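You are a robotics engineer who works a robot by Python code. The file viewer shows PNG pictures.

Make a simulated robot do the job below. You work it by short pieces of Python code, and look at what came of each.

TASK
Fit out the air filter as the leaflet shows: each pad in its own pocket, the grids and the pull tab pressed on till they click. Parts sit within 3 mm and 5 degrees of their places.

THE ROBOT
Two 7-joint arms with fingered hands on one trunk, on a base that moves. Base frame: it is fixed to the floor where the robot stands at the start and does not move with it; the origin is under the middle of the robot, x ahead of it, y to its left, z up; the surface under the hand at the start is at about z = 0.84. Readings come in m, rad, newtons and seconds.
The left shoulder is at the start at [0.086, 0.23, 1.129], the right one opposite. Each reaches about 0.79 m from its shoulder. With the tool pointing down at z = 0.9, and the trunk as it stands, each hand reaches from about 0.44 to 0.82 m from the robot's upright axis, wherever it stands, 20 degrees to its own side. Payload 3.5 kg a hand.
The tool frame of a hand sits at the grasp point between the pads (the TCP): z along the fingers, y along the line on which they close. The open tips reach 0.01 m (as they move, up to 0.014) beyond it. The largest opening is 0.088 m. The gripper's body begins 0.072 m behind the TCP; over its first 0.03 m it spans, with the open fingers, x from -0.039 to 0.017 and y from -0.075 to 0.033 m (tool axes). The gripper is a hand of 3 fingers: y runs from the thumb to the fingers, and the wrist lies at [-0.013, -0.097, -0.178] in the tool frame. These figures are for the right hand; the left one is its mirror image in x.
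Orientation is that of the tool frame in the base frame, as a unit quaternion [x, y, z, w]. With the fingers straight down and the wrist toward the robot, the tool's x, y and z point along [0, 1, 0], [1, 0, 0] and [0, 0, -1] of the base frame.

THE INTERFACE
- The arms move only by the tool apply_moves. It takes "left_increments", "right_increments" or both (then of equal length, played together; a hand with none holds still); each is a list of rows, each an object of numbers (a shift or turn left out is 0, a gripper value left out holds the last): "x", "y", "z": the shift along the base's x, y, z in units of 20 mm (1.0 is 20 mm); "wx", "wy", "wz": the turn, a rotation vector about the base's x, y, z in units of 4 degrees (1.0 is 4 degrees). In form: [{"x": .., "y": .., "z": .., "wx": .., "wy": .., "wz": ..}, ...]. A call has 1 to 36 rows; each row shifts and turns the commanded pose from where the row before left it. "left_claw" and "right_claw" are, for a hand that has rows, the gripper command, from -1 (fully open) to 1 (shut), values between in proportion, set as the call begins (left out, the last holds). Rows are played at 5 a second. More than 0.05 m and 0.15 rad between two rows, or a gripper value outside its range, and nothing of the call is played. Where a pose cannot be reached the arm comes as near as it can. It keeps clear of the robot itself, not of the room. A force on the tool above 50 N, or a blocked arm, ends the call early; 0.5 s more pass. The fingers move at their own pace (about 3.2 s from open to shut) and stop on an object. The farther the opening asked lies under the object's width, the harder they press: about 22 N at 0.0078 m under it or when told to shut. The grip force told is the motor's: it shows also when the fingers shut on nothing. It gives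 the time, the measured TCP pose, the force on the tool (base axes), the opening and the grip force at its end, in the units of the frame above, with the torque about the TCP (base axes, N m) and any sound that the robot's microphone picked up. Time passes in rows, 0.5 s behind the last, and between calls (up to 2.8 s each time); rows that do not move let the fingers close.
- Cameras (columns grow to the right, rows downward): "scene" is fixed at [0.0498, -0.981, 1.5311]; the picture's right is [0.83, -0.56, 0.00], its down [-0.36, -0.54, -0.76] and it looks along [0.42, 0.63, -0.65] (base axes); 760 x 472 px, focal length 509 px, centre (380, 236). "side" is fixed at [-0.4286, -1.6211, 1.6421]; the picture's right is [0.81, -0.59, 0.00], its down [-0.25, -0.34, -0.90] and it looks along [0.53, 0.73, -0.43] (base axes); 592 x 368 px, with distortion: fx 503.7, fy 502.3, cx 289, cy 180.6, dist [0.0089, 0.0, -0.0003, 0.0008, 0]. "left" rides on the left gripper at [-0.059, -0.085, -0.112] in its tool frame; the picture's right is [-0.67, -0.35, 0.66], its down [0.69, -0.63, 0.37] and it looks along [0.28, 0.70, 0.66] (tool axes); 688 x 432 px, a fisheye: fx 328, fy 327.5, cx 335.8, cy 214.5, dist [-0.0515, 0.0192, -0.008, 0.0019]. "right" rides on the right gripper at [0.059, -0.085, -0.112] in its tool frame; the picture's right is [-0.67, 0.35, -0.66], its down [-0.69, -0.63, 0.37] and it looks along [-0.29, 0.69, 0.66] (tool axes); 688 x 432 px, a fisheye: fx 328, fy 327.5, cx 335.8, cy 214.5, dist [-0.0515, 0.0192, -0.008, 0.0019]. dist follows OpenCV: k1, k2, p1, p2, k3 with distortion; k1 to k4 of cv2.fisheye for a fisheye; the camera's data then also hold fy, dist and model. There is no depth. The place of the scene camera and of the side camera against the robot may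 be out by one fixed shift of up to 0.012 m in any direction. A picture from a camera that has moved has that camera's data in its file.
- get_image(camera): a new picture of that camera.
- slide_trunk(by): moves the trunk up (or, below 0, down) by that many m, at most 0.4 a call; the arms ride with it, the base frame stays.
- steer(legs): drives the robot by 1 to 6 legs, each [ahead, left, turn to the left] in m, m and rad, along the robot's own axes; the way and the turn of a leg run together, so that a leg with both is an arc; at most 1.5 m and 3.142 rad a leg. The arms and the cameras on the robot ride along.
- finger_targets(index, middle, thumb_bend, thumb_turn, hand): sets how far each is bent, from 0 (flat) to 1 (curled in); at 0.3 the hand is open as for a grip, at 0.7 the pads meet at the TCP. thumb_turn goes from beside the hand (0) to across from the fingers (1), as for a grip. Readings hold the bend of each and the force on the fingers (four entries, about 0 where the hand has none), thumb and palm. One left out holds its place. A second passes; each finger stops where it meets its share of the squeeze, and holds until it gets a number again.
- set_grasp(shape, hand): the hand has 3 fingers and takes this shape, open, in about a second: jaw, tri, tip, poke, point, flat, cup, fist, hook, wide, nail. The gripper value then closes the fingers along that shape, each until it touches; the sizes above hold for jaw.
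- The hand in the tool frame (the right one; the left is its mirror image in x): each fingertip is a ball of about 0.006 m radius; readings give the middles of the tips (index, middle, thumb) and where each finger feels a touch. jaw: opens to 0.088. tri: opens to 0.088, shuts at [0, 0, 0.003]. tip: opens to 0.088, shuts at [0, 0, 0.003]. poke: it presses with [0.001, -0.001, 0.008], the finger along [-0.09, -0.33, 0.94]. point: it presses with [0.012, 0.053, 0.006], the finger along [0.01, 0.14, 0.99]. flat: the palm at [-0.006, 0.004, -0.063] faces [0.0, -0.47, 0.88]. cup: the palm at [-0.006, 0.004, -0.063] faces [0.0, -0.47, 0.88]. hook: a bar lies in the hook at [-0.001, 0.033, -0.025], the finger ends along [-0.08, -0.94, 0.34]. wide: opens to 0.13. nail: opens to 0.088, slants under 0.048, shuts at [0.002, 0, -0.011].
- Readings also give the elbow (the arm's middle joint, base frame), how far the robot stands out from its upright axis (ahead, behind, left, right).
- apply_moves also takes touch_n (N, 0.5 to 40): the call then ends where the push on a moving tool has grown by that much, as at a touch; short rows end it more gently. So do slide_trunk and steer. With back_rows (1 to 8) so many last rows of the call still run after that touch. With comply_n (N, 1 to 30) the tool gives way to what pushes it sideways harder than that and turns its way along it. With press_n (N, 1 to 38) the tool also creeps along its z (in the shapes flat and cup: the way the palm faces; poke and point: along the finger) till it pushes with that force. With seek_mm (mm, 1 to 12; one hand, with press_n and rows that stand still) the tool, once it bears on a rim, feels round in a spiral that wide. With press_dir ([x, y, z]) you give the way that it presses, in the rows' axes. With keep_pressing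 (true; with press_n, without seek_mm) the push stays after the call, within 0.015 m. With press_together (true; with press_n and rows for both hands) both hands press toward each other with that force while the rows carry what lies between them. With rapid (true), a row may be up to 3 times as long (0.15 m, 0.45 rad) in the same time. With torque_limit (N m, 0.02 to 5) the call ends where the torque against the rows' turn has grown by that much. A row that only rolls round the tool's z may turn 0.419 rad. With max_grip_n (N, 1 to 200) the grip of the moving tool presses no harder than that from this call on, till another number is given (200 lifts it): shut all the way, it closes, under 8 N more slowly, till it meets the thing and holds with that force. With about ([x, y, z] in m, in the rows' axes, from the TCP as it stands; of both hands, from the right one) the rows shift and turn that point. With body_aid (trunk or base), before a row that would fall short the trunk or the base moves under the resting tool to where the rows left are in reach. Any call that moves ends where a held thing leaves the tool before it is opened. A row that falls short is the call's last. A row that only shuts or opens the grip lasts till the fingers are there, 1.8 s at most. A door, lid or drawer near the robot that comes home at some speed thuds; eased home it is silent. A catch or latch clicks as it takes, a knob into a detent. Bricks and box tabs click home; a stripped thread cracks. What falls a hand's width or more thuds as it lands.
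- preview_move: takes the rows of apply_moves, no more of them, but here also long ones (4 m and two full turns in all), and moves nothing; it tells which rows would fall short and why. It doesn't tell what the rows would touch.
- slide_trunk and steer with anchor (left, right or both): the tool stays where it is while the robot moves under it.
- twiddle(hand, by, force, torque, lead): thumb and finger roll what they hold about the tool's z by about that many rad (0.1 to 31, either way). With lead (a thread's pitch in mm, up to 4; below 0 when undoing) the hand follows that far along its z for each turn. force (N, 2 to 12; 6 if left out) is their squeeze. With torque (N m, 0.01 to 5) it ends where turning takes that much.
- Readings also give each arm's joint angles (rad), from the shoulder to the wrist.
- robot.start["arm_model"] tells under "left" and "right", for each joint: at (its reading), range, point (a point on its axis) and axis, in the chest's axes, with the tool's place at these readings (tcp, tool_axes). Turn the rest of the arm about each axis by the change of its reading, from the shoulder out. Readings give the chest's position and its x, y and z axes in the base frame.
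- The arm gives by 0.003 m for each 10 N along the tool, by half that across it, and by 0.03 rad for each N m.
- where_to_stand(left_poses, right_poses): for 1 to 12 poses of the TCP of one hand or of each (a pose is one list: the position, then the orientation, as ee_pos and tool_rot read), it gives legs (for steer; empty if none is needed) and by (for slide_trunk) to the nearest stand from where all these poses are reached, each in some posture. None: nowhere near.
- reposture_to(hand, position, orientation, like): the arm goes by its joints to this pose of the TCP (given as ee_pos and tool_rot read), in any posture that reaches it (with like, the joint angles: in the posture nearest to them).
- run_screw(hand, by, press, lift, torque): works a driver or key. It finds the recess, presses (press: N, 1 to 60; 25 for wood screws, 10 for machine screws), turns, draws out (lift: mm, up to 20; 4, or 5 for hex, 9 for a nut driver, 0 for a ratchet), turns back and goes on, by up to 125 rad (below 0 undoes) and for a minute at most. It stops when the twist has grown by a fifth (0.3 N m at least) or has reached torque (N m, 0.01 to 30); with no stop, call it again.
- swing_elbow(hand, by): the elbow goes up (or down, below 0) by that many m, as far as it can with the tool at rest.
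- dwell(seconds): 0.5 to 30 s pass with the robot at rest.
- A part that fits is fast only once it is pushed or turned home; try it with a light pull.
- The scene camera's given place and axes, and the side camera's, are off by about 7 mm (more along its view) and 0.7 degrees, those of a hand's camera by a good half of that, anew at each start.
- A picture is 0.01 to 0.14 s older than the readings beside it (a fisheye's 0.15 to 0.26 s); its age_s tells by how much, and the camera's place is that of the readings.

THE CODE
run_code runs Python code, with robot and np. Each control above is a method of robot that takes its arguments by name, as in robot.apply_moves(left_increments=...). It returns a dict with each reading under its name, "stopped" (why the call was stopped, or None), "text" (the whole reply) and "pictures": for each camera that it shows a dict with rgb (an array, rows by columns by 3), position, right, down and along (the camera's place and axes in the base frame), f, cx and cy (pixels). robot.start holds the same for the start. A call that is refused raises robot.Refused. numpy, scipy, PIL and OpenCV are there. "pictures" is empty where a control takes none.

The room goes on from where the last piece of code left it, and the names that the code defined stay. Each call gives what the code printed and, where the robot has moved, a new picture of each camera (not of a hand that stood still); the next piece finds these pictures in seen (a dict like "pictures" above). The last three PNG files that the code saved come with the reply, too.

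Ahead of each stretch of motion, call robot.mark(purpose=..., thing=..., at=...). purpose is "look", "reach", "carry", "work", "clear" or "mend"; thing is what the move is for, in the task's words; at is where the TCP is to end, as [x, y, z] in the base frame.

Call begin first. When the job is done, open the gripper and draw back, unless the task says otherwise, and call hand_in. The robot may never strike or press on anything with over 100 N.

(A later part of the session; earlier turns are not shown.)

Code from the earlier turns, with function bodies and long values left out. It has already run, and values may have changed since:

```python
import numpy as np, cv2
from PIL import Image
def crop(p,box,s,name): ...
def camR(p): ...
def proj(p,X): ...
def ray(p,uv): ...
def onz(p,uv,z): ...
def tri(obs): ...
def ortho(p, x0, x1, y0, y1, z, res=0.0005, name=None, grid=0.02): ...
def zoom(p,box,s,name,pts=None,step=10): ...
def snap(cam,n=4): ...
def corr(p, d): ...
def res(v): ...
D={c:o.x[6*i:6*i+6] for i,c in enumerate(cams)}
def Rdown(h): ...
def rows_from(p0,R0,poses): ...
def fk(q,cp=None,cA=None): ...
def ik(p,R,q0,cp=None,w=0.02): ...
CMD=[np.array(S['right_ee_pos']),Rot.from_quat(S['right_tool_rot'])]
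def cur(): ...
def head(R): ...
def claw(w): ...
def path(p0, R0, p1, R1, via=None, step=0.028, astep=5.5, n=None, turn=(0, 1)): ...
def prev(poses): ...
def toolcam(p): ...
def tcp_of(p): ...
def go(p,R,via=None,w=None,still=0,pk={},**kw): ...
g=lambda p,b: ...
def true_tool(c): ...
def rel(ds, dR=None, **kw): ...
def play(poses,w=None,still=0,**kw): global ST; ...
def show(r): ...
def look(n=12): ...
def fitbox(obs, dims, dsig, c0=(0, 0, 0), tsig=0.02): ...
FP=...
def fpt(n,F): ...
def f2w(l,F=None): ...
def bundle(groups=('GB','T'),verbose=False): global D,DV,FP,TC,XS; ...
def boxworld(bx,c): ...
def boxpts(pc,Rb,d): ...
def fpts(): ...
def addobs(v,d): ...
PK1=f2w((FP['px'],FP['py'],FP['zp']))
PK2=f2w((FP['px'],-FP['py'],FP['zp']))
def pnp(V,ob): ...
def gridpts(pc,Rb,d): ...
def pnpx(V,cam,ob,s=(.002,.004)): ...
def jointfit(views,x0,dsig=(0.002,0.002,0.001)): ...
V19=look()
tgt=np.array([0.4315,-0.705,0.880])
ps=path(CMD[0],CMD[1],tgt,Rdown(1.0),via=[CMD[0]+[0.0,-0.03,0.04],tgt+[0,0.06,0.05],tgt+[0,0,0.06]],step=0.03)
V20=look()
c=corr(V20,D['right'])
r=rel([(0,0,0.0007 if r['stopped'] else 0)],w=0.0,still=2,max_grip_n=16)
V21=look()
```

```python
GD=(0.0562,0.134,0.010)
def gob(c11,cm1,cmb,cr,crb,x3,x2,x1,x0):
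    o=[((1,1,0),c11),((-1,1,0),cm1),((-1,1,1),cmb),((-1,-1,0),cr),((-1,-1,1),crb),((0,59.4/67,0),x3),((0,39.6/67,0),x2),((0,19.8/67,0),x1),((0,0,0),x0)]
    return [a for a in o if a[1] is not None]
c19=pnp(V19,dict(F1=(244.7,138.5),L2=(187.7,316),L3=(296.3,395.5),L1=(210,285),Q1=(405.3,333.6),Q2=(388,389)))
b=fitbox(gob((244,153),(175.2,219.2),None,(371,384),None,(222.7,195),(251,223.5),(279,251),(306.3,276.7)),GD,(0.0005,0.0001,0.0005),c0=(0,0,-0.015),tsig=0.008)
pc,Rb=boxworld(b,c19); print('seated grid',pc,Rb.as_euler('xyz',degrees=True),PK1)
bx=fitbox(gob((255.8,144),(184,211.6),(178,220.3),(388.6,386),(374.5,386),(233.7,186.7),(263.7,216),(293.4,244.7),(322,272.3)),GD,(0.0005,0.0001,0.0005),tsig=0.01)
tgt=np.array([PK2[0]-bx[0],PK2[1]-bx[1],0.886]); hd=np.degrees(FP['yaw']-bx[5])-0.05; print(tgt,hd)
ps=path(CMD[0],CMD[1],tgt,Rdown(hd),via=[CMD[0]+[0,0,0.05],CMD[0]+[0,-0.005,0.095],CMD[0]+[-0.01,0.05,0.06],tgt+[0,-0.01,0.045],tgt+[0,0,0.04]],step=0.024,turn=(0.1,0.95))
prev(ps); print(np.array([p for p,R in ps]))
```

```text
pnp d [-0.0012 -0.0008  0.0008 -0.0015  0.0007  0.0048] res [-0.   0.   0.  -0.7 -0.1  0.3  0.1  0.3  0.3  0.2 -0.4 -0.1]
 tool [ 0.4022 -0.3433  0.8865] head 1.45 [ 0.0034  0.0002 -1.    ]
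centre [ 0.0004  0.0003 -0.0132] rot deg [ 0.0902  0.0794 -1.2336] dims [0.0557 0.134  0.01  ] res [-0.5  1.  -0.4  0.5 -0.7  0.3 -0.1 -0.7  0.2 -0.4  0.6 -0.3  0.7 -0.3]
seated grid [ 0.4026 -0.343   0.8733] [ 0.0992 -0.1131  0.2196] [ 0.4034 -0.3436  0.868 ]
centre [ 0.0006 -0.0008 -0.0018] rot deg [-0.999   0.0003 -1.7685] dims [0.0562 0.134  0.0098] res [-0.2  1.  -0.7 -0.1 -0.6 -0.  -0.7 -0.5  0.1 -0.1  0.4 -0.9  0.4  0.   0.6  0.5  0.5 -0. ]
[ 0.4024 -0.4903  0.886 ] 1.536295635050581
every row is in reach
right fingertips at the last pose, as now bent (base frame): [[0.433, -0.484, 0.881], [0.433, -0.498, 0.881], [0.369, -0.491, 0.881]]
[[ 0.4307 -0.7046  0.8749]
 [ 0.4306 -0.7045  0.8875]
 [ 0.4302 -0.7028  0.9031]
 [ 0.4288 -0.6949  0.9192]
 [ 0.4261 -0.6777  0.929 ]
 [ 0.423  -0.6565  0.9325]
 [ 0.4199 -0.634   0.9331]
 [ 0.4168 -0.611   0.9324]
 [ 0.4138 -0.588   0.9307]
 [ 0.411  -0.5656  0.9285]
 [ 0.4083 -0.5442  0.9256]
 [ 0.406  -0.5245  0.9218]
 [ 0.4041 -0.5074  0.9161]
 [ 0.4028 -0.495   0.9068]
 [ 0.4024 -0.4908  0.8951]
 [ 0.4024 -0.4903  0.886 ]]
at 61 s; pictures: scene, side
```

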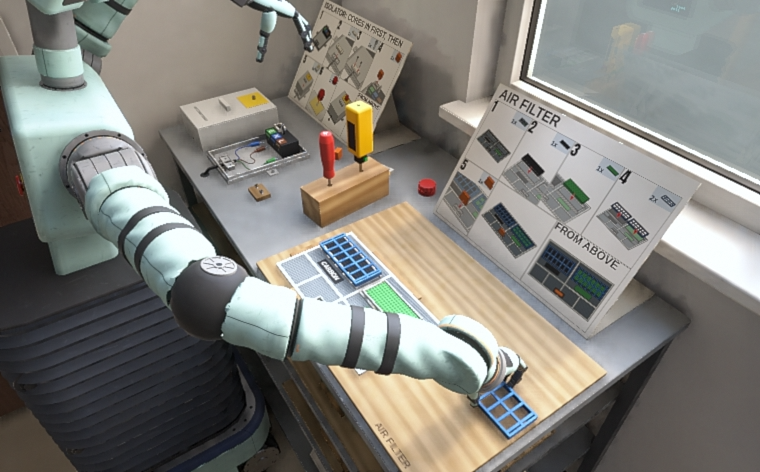

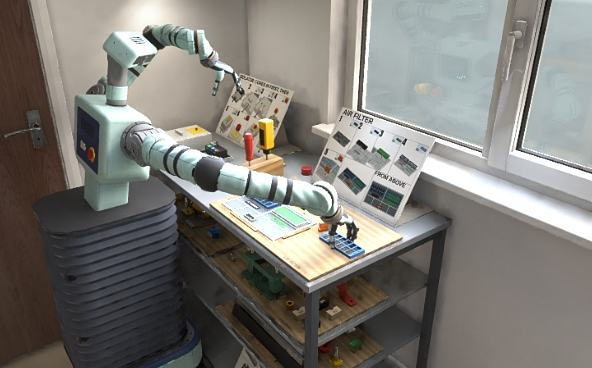

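```python
GD=(0.0567,0.135,0.010)
tgt=np.array([0.4018,-0.4899,0.8865]); hd=1.55
robot.mark(purpose='carry',thing='second grid',at=[0.4018,-0.4899,0.874])
ps=path(CMD[0],CMD[1],tgt,Rdown(hd),via=[CMD[0]+[0,0,0.05],CMD[0]+[0,-0.005,0.085],CMD[0]+[-0.01,0.05,0.05],tgt+[0,-0.01,0.035],tgt+[0,0,0.035]],step=0.024,turn=(0.1,0.95))
play(ps,still=1)
V22=look(); c=corr(V22,D['right']); SC22=snap('scene',3)
zoom(V22,(0,110,430,432),3.3,'b.png',pts=proj(c,fpts()),step=20)
zoom(SC22,(345,265,450,355),10,'a.png',pts=proj(DV['scene'],fpts()))
```

```text
t 64.2 stopped None pos [ 0.3995 -0.4888  0.8848] head 1.21 zax [ 0.0028  0.     -1.    ] F [0.1, 0.3, -0.6] T [0.02, -0.01, -0.01] w 0.0519 gf 15.8
  tips [[0.0052, 0.0318, 0.0027], [-0.0085, 0.0324, 0.0029], [-0.0002, -0.0323, 0.0029]] ff [9.6, 5.7, 0.0, 0.1, 15.3, 0.1] q [0.115, 2.3, -0.702, 2.065, 0.197, 0.016, 1.906]
  >> right_touch: [[0.0044, 0.0287, 0.0032], [-0.0095, 0.0288, 0.0025], [0.0002, -0.028, 0.0025]]
  CMD [ 0.4018 -0.4899  0.8865]
cam tcp [ 0.4033 -0.4881  0.8846] head 1.36 zax [ 0.0033 -0.0008 -1.    ] cam-cmd [ 0.0015  0.0018 -0.0019] cam-ee [ 0.0038  0.0007 -0.0002]
at 64 s; pictures: scene, right, side, b.png, a.png
```

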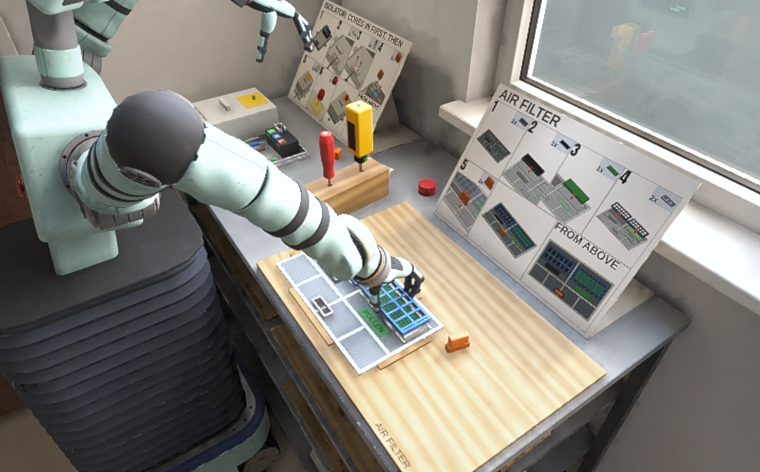

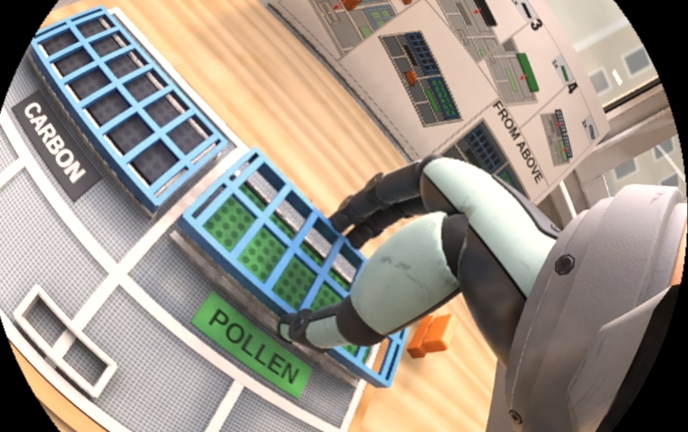

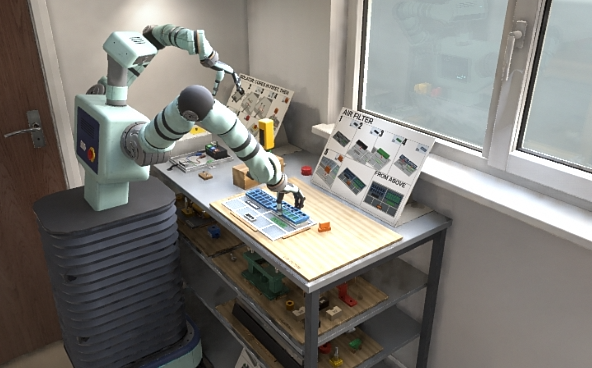

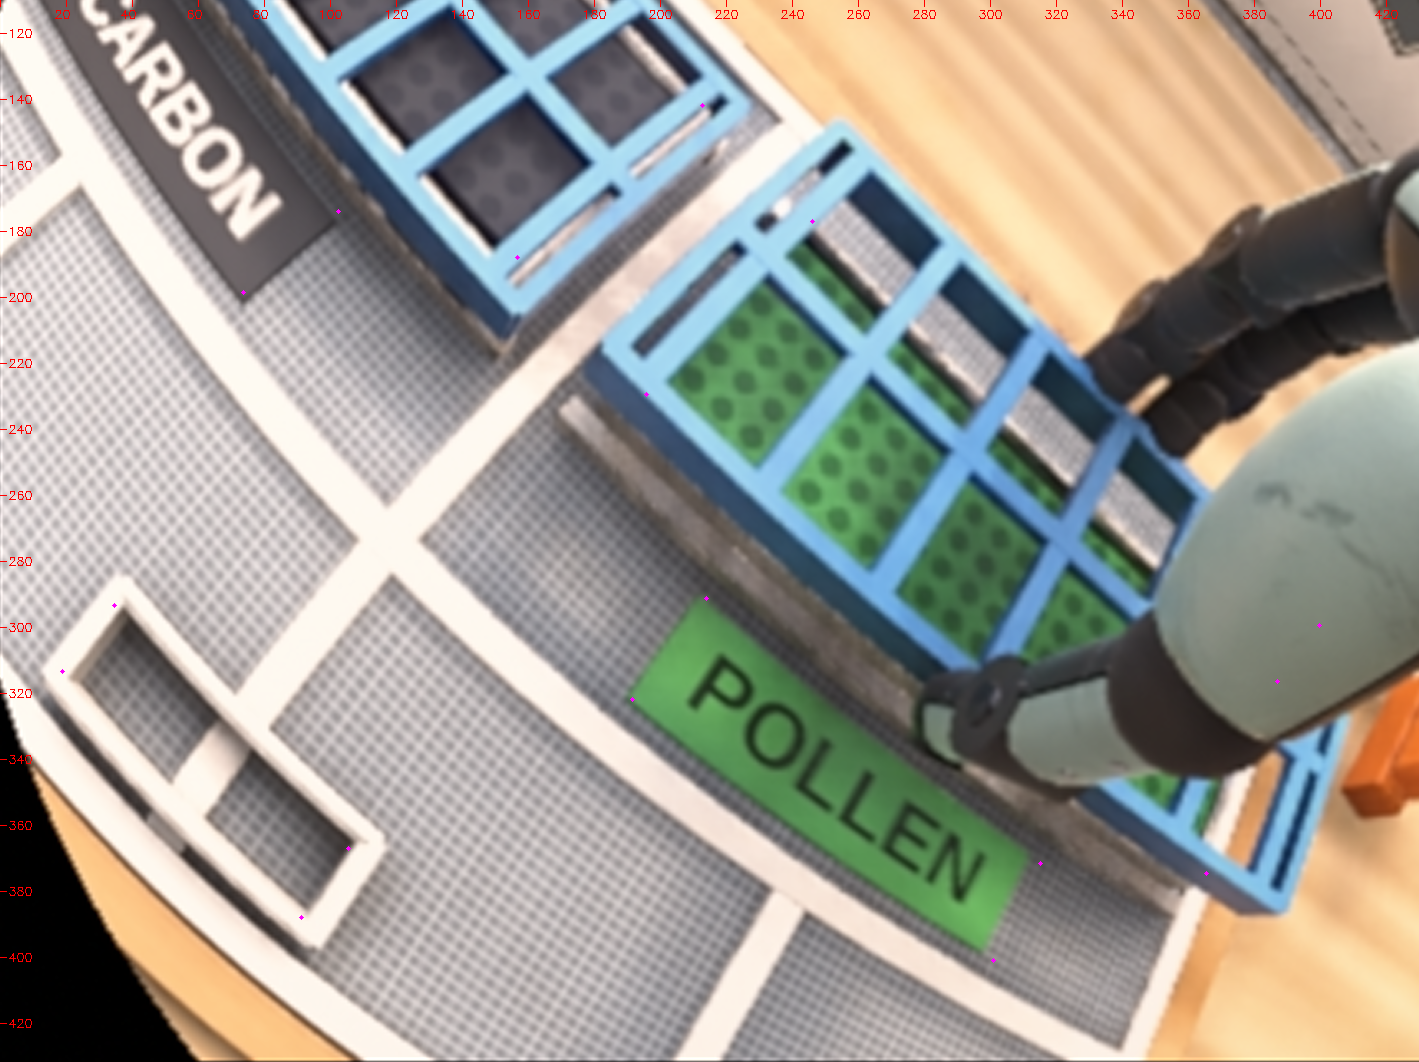

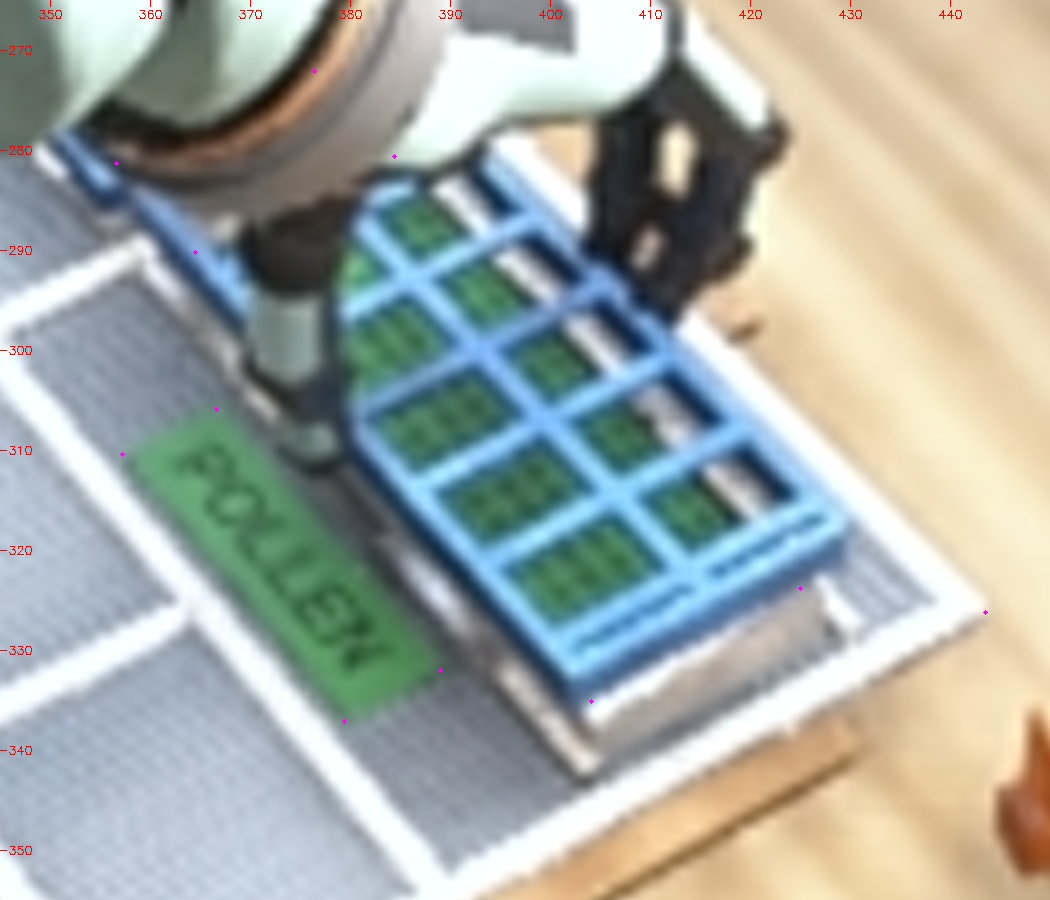

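```python
c22=pnp(V22,dict(M1=(212.6,290.3),M2=(190.7,321.5),M3=(298.3,398.4),M4=(312.3,368.5),L3=(74.2,201.8),L4=(102.3,176.3)))
ob=gob((255.3,145.5),(182,214),(176.5,222.5),(389.5,386.5),(375.3,386.5),(232.3,188.3),(262.8,217.5),(293,246),(322,273.5))
bx=fitbox(ob,GD,(0.0005,0.0001,0.0005),tsig=0.015); pc,Rb=boxworld(bx,c22); print('now',pc,Rb.as_euler('xyz',degrees=True),PK2)
B=gridpts(pc,Rb,bx[6:])
V22b=look(); print(cv2.phaseCorrelate(g(V22,(0,200,200,400)),g(V22b,(0,200,200,400)),cv2.createHanningWindow((200,200),cv2.CV_32F)))
zoom(SC22,(345,265,450,355),10,'a.png',pts=proj(DV['scene'],np.r_[B,fpts()]))
ortho(c22,0.355,0.45,-0.57,-0.36,pc[2],0.00016,'b.png',0.01)
```

```text
pnp d [ 0.0017 -0.001  -0.0027 -0.0051  0.0025  0.0047] res [-0.2  0.5  0.  -0.5  0.1 -0.1  0.2  0.7  0.2 -0.7 -0.1  0.4]
 tool [ 0.4022 -0.4884  0.8879] head 0.94 [ 0.003 -0.001 -1.   ]
centre [ 0.0006 -0.0013 -0.0025] rot deg [-1.7946 -0.7659 -1.6454] dims [0.0567 0.135  0.01  ] res [-0.8  0.6 -0.3  0.  -0.2  0.2 -0.7 -0.1  0.2  0.2  0.5 -0.9  0.3 -0.1  0.4  0.3  0.4 -0.3]
now [ 0.4029 -0.4897  0.8854] [-1.8363 -0.9613 -0.693 ] [ 0.403  -0.4911  0.868 ]
cam tcp [ 0.4033 -0.4881  0.8846] head 1.36 zax [ 0.0033 -0.0008 -1.    ] cam-cmd [ 0.0015  0.0018 -0.0019] cam-ee [ 0.0038  0.0007 -0.0002]
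((-0.005370975820696344, 0.005939343390409135), 0.9905860517978669)
at 64 s; pictures: a.png, b.png
```

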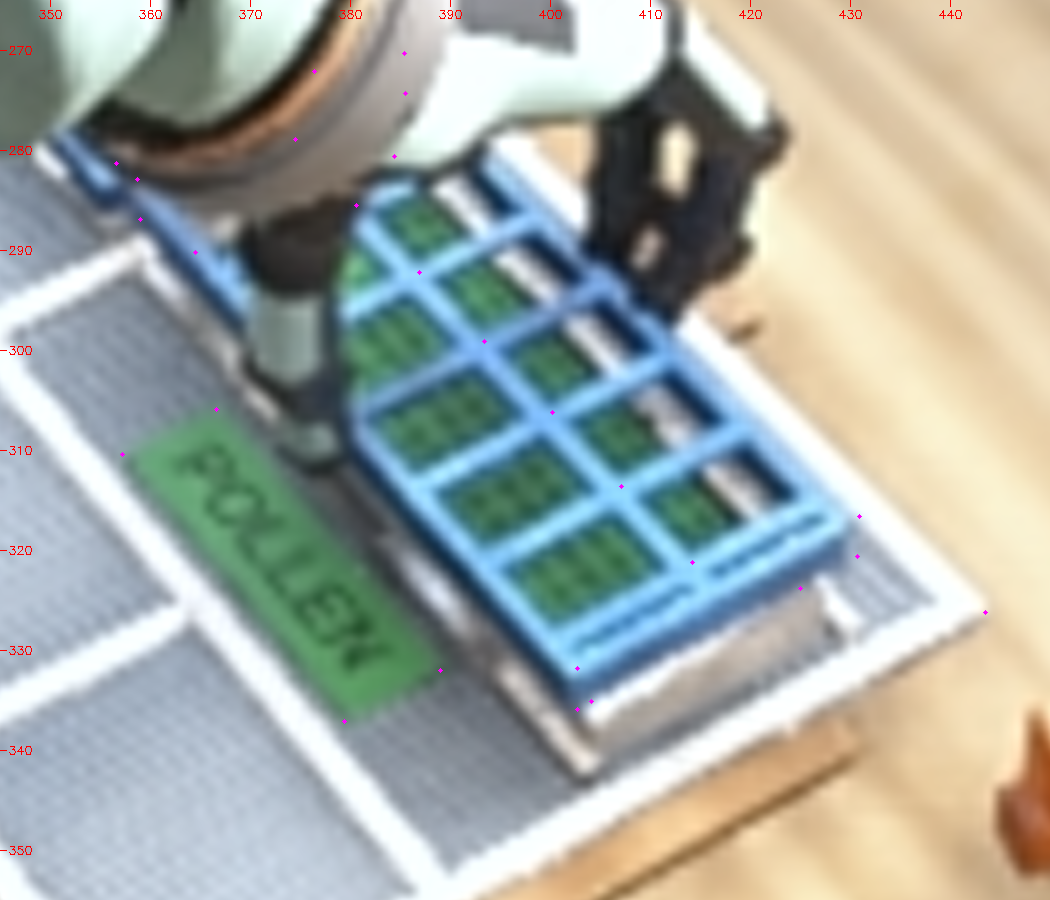

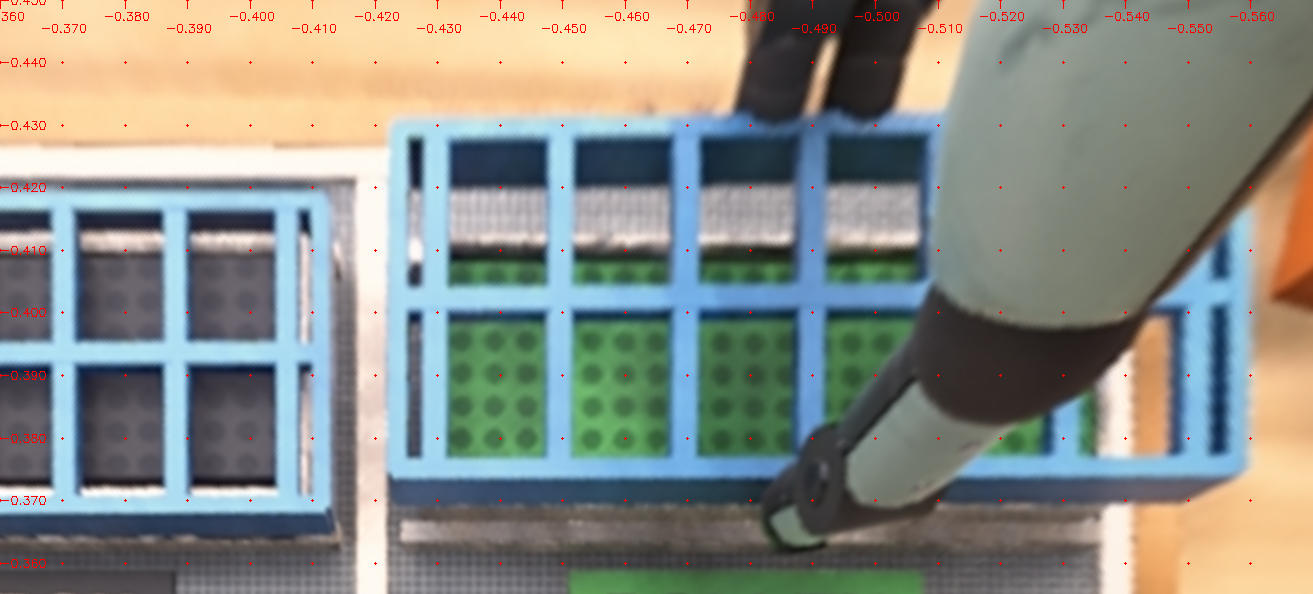

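```python
r=rel([(0.0002,-0.0007,-0.001),(0.0002,-0.0007,-0.001)],dR=[(0.6,0.2,0.25),(0.6,0.2,0.25)],still=1,touch_n=3)
V23=look(); c=corr(V23,D['right']); SC23=snap('scene',3)
def track(Va,Vb,pts,win=15):
    a=cv2.cvtColor(Va['rgb'],cv2.COLOR_RGB2GRAY); b=cv2.cvtColor(Vb['rgb'],cv2.COLOR_RGB2GRAY)
    b=np.clip(b*(a.mean()/b.mean()),0,255).astype(np.uint8)
    p,st,e=cv2.calcOpticalFlowPyrLK(a,b,np.array(pts,np.float32).reshape(-1,1,2),None,winSize=(win,win),maxLevel=2)
    return p.reshape(-1,2)
zoom(V23,(60,130,410,410),4,'b.png',pts=proj(c,fpts()),step=10)
```

```text
t 64.9 stopped None pos [ 0.3999 -0.4911  0.8828] head 1.62 zax [-0.0031  0.0226 -0.9997] F [0.6, -0.5, -0.6] T [-0.02, 0.0, -0.04] w 0.0498 gf 15.5
  tips [[0.0052, 0.0318, 0.0027], [-0.0102, 0.0333, 0.0042], [-0.0002, -0.0323, 0.0029]] ff [10.3, 4.9, 0.0, 0.0, 15.3, 0.0] q [0.119, 2.288, -0.712, 2.042, 0.185, 0.061, 1.89]
  >> right_touch: [[0.0049, 0.0294, 0.0026], [-0.0101, 0.0289, 0.004], [0.0004, -0.0274, 0.0032]]
  CMD [ 0.4022 -0.4913  0.8845]
cam tcp [ 0.4033 -0.4893  0.8826] head 1.77 zax [-0.0011  0.0231 -0.9997] cam-cmd [ 0.0011  0.002  -0.0019] cam-ee [ 0.0034  0.0018 -0.0002]
at 65 s; pictures: scene, side, b.png
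```

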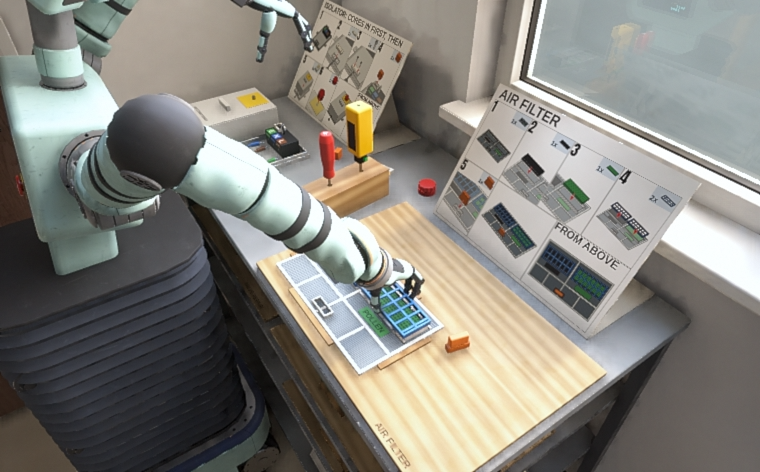

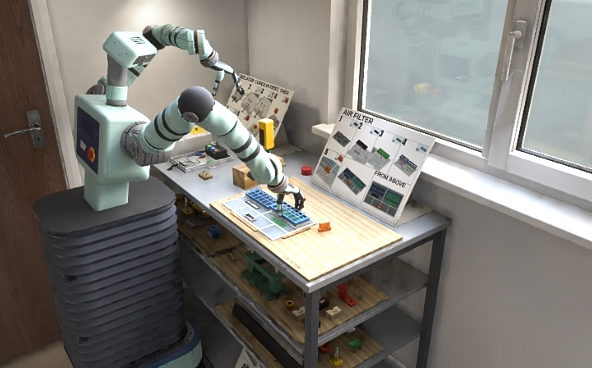

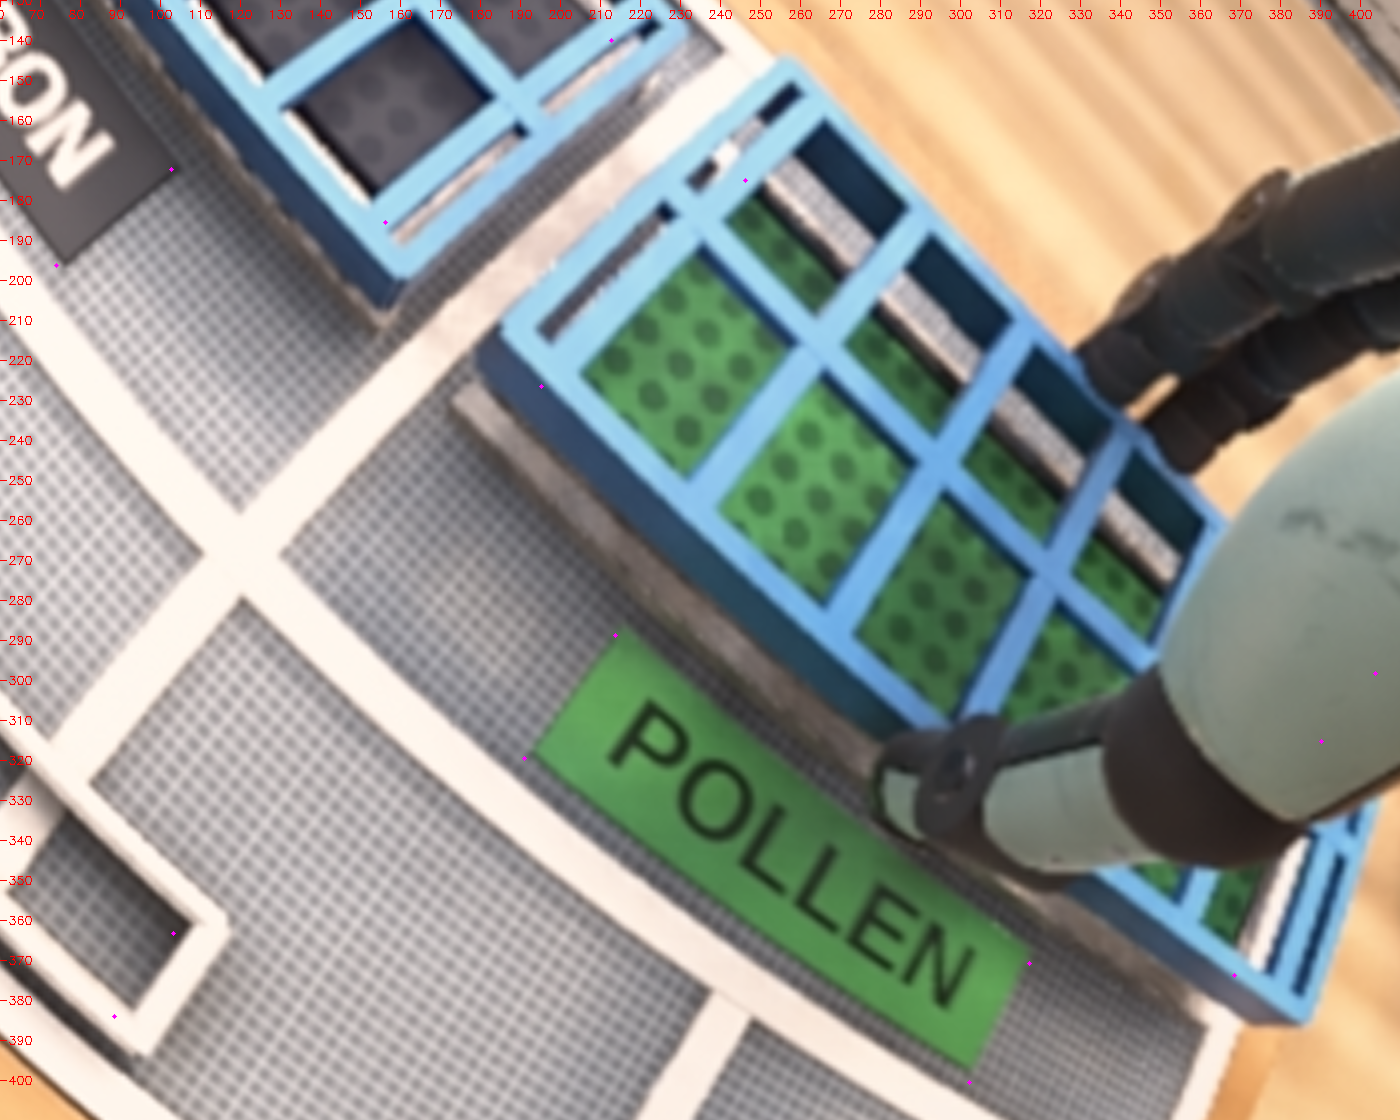

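```python
c23=pnp(V23,dict(M1=(216,286.3),M2=(192.8,317.7),M3=(302.6,397.6),M4=(317.4,367.8),L3=(76,196.5),L4=(104.8,171.7)))
ob=gob((256.8,143.4),(184.6,211.6),(178.6,220.3),(386.6,386),(372.5,386),(234.3,186.5),(264,216),(294,245.3),(322.3,273))
bx=fitbox(ob,GD,(0.0005,0.0001,0.0005),tsig=0.015); pc,Rb=boxworld(bx,c23); print('now',pc,Rb.as_euler('xyz',degrees=True),PK2)
B=gridpts(pc,Rb,bx[6:])
zoom(SC23,(345,265,450,355),10,'a.png',pts=proj(DV['scene'],np.r_[B,fpts()]))
```

```text
pnp d [-0.0001 -0.     -0.0018 -0.0041  0.0008  0.0014] res [-0.8  0.7 -0.  -0.4  0.4 -0.   0.2  0.2  0.4 -0.6 -0.1  0.3]
 tool [ 0.4015 -0.4892  0.8836] head 1.55 [-0.0028  0.0221 -0.9998]
centre [ 0.0012 -0.0015 -0.003 ] rot deg [-0.2664 -0.6434 -1.7694] dims [0.0565 0.135  0.0101] res [-0.1  1.1 -0.7  0.  -0.7 -0.2 -0.5 -0.3  0.2 -0.1  0.5 -0.8  0.7  0.2  0.3  0.3  0.2 -0.2]
now [ 0.4028 -0.4906  0.8806] [ 1.0111 -0.4801 -0.2307] [ 0.403  -0.4911  0.868 ]
at 65 s; pictures: a.png
```

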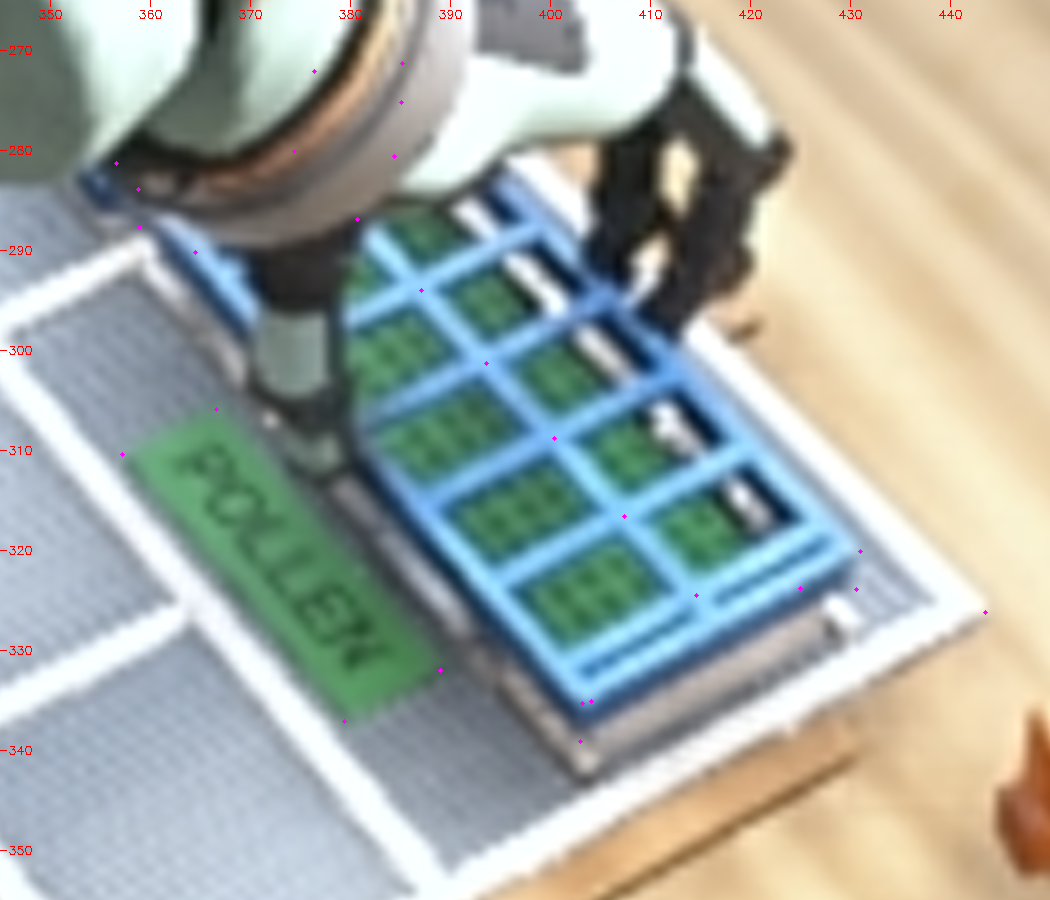

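```python
z0=CMD[0][2]
r=rel([(0.0002,-0.0004,-0.001)]+[(0,0,-0.0012)]*9,dR=[(-0.5,0,0),(-0.3,0,0)],touch_n=3.5)
print('went',z0-CMD[0][2])
V24=look(); SC24=snap('scene',3)
a=zoom(V24,(130,120,410,410),3.3,None); b=zoom(SC24,(350,268,445,355),11,None)
Image.fromarray(np.hstack([a[:957],b[:957]])).save('a.png')
```

```text
t 67.8 stopped stopped in row 10 (right hand): the force on the tool changed by as much as was asked; the commanded pose now lies on the row's line, as far along as the tool got pos [ 0.4028 -0.491   0.872 ] head 1.95 zax [-0.0044  0.0098 -0.9999] F [0.5, -0.5, 1.9] T [-0.01, -0.11, -0.03] w 0.05 gf 15.9
  tips [[0.0047, 0.0318, 0.0039], [-0.0088, 0.0326, 0.0028], [-0.0002, -0.0323, 0.0029]] ff [9.5, 5.2, 0.0, 0.0, 14.3, 0.1] q [0.063, 2.264, -0.663, 2.035, 0.185, 0.023, 1.89]
  >> right_touch: [[0.0054, 0.028, 0.0043], [-0.0087, 0.0289, 0.0032], [0.0, -0.0277, 0.003]]
  >> heard: snap
  CMD [ 0.4024 -0.4917  0.8727]
went 0.01179999999999981
cam tcp [ 0.4026 -0.4893  0.8732] head 2.01 zax [-0.0033  0.0069 -1.    ] cam-cmd [0.0002 0.0024 0.0005] cam-ee [-0.0002  0.0017  0.0012]
at 68 s; pictures: scene, right, side, a.png
```

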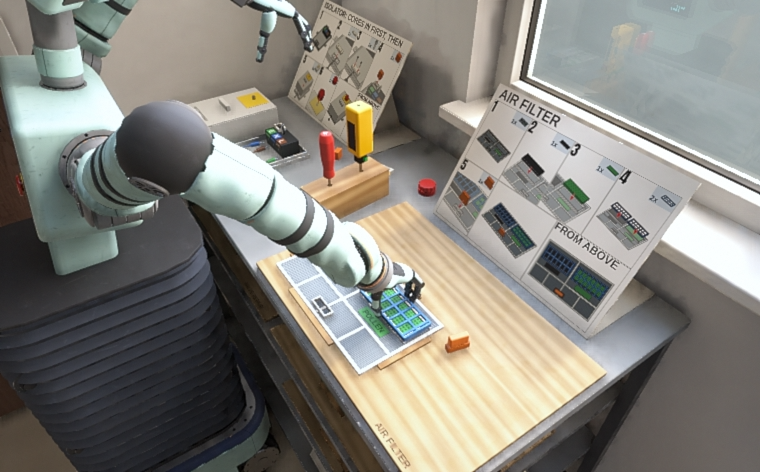

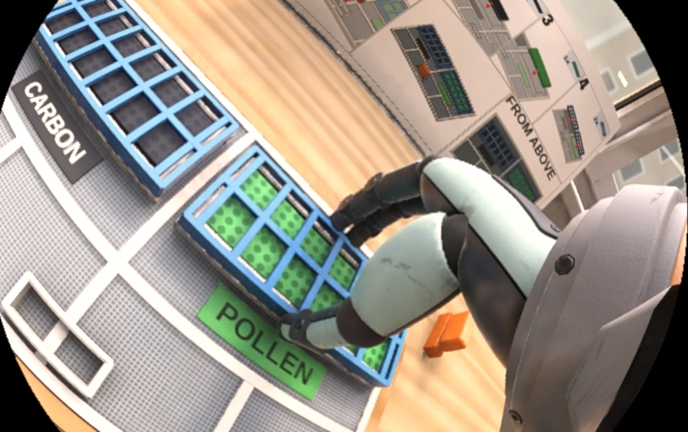

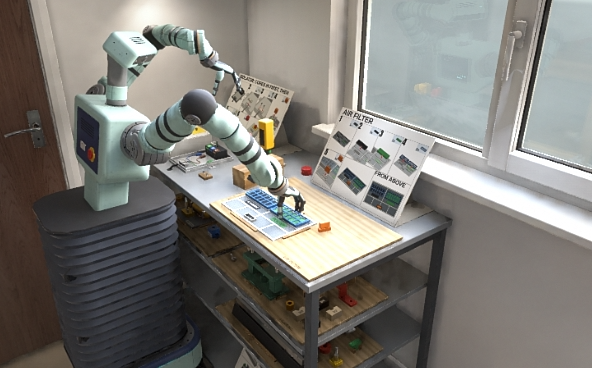

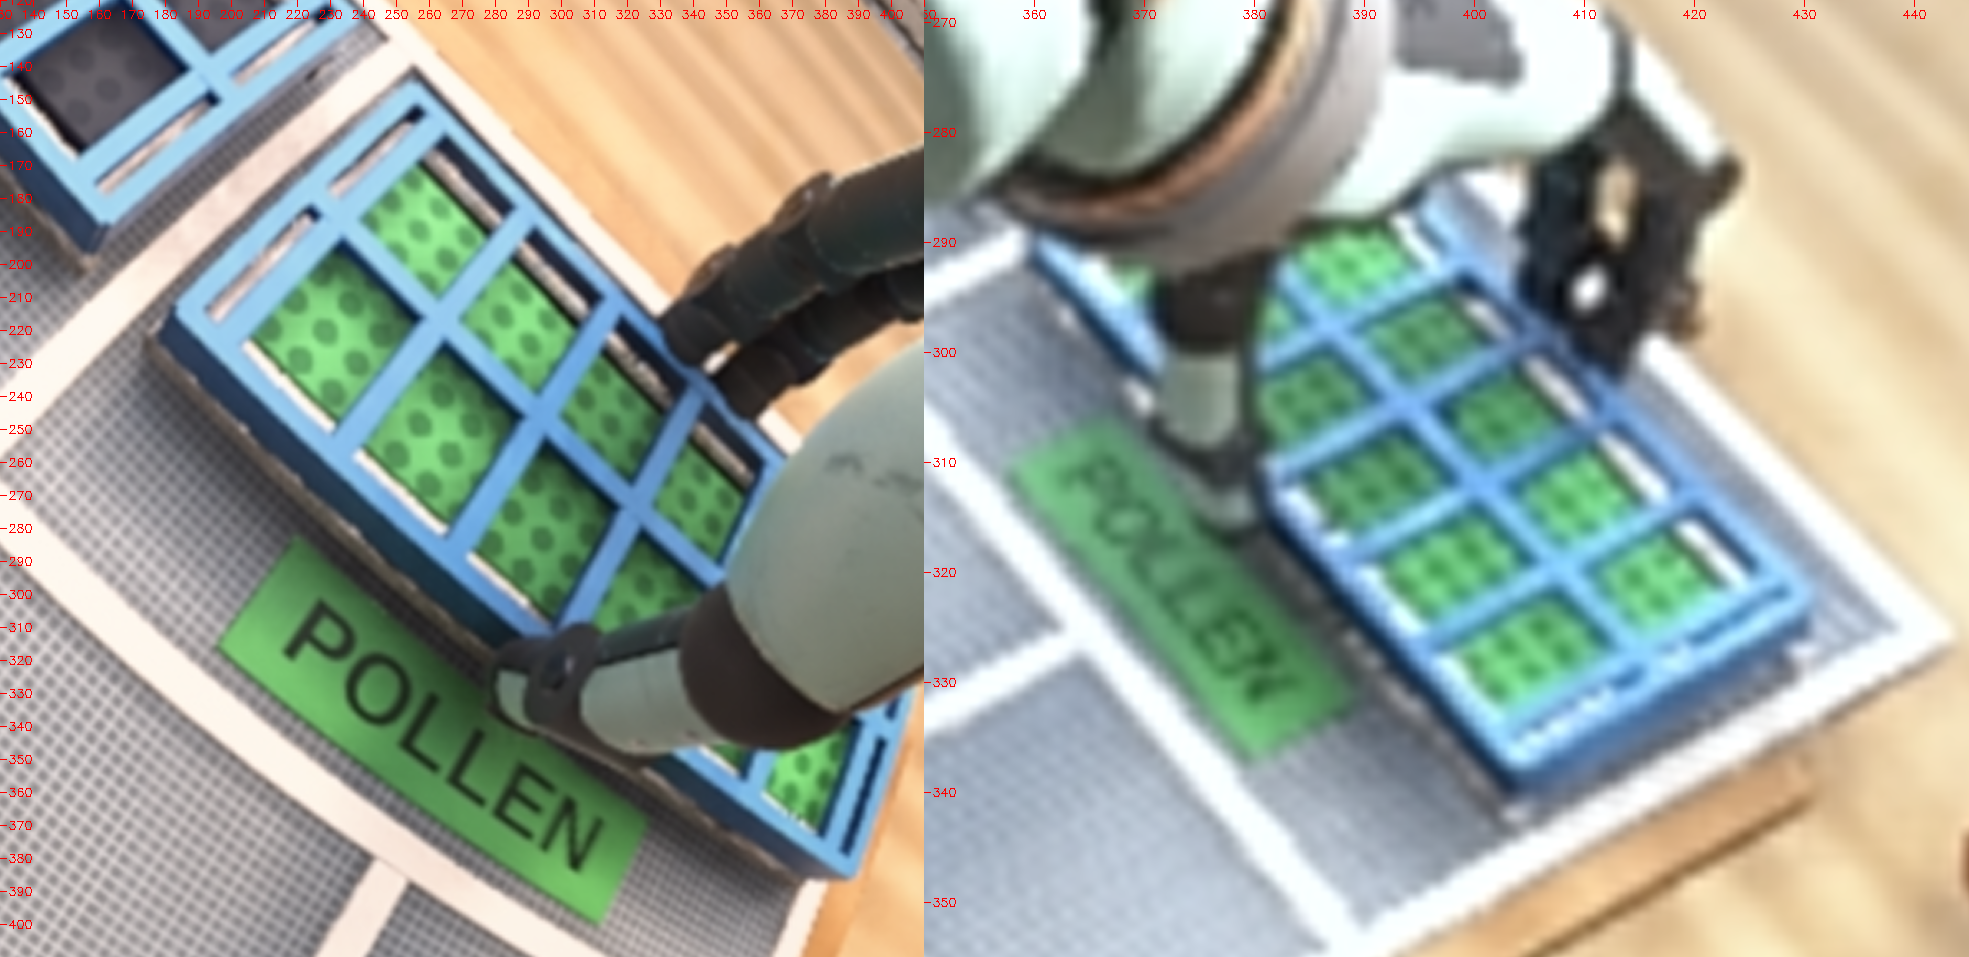

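```python
robot.mark(purpose='work',thing='second grid',at=[0.4024,-0.4917,0.871])
z0=CMD[0][2]
r=rel([(0,0,-0.0015)]*4,touch_n=14)
V25=look(6)
d=z0+0.003-CMD[0][2]
r=rel([(0,0,d*0.35),(0,0,d*0.35),(0,0,d*0.2),(0,0,d*0.1)],still=2)
V26=look(); SC26=snap('scene',3)
def pcs(Va,Vb,bs):
    for nm,b in bs.items(): print(nm,np.round(cv2.phaseCorrelate(g(Va,b),g(Vb,b),cv2.createHanningWindow((b[2]-b[0],b[3]-b[1]),cv2.CV_32F))[0],2))
pcs(V24,V26,dict(label=(190,280,318,400),grid=(210,150,318,278),leaflet=(400,20,560,128)))
pcs(SC24,SC26,dict(frame=(330,320,394,384),grid=(385,305,433,345)))
a=zoom(V26,(130,120,410,410),3.3,None); b=zoom(SC26,(350,268,445,355),11,None)
Image.fromarray(np.hstack([a[:957],b[:957]])).save('a.png')
```

```text
t 68.8 stopped None pos [ 0.4014 -0.4902  0.8715] head 1.95 zax [-0.0043  0.0042 -1.    ] F [1.5, -2.6, 12.5] T [-0.05, -0.11, -0.12] w 0.0499 gf 16.1
  tips [[0.0052, 0.0316, 0.0031], [-0.0088, 0.0326, 0.0028], [-0.001, -0.0311, 0.0028]] ff [10.3, 6.1, 0.1, 0.1, 15.1, 0.0] q [0.054, 2.253, -0.656, 2.032, 0.187, 0.016, 1.888]
  >> right_touch: [[0.0054, 0.0296, 0.0034], [-0.0087, 0.029, 0.003], [-0.0011, -0.0286, 0.0032]]
  CMD [ 0.4024 -0.4917  0.8667]
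cam tcp [ 0.4032 -0.4889  0.8713] head 2.04 zax [-0.0008  0.0062 -1.    ] cam-cmd [0.0008 0.0028 0.0046] cam-ee [ 0.0018  0.0013 -0.0002]
t 70.1 stopped None pos [ 0.4011 -0.4913  0.8736] head 1.78 zax [-0.0058  0.0084 -0.9999] F [1.0, 0.8, -0.8] T [0.03, -0.09, -0.08] w 0.0505 gf 15.9
  tips [[0.0048, 0.032, 0.0043], [-0.0088, 0.0326, 0.0028], [-0.0006, -0.0326, 0.0031]] ff [9.8, 5.3, 0.1, 0.1, 14.5, 0.0] q [0.077, 2.269, -0.677, 2.039, 0.19, 0.028, 1.885]
  >> left_mean force: [-0.04, -0.24, 0.13]
  >> right_mean force: [0.9, -0.04, -1.53]
  >> right_touch: [[0.0048, 0.0293, 0.0038], [-0.0088, 0.0282, 0.0035], [-0.0006, -0.0287, 0.0029]]
  CMD [ 0.4024 -0.4917  0.8757]
cam tcp [ 0.4028 -0.4901  0.8746] head 2.04 zax [-0.0046  0.0091 -0.9999] cam-cmd [ 0.0004  0.0016 -0.0011] cam-ee [0.0017 0.0012 0.001 ]
label [-0.19 -0.29]
grid [-0.49  0.33]
leaflet [-0.91  0.36]
frame [-0.2  -0.49]
grid [ 0.26 -0.47]
at 70 s; pictures: scene, side, a.png
```

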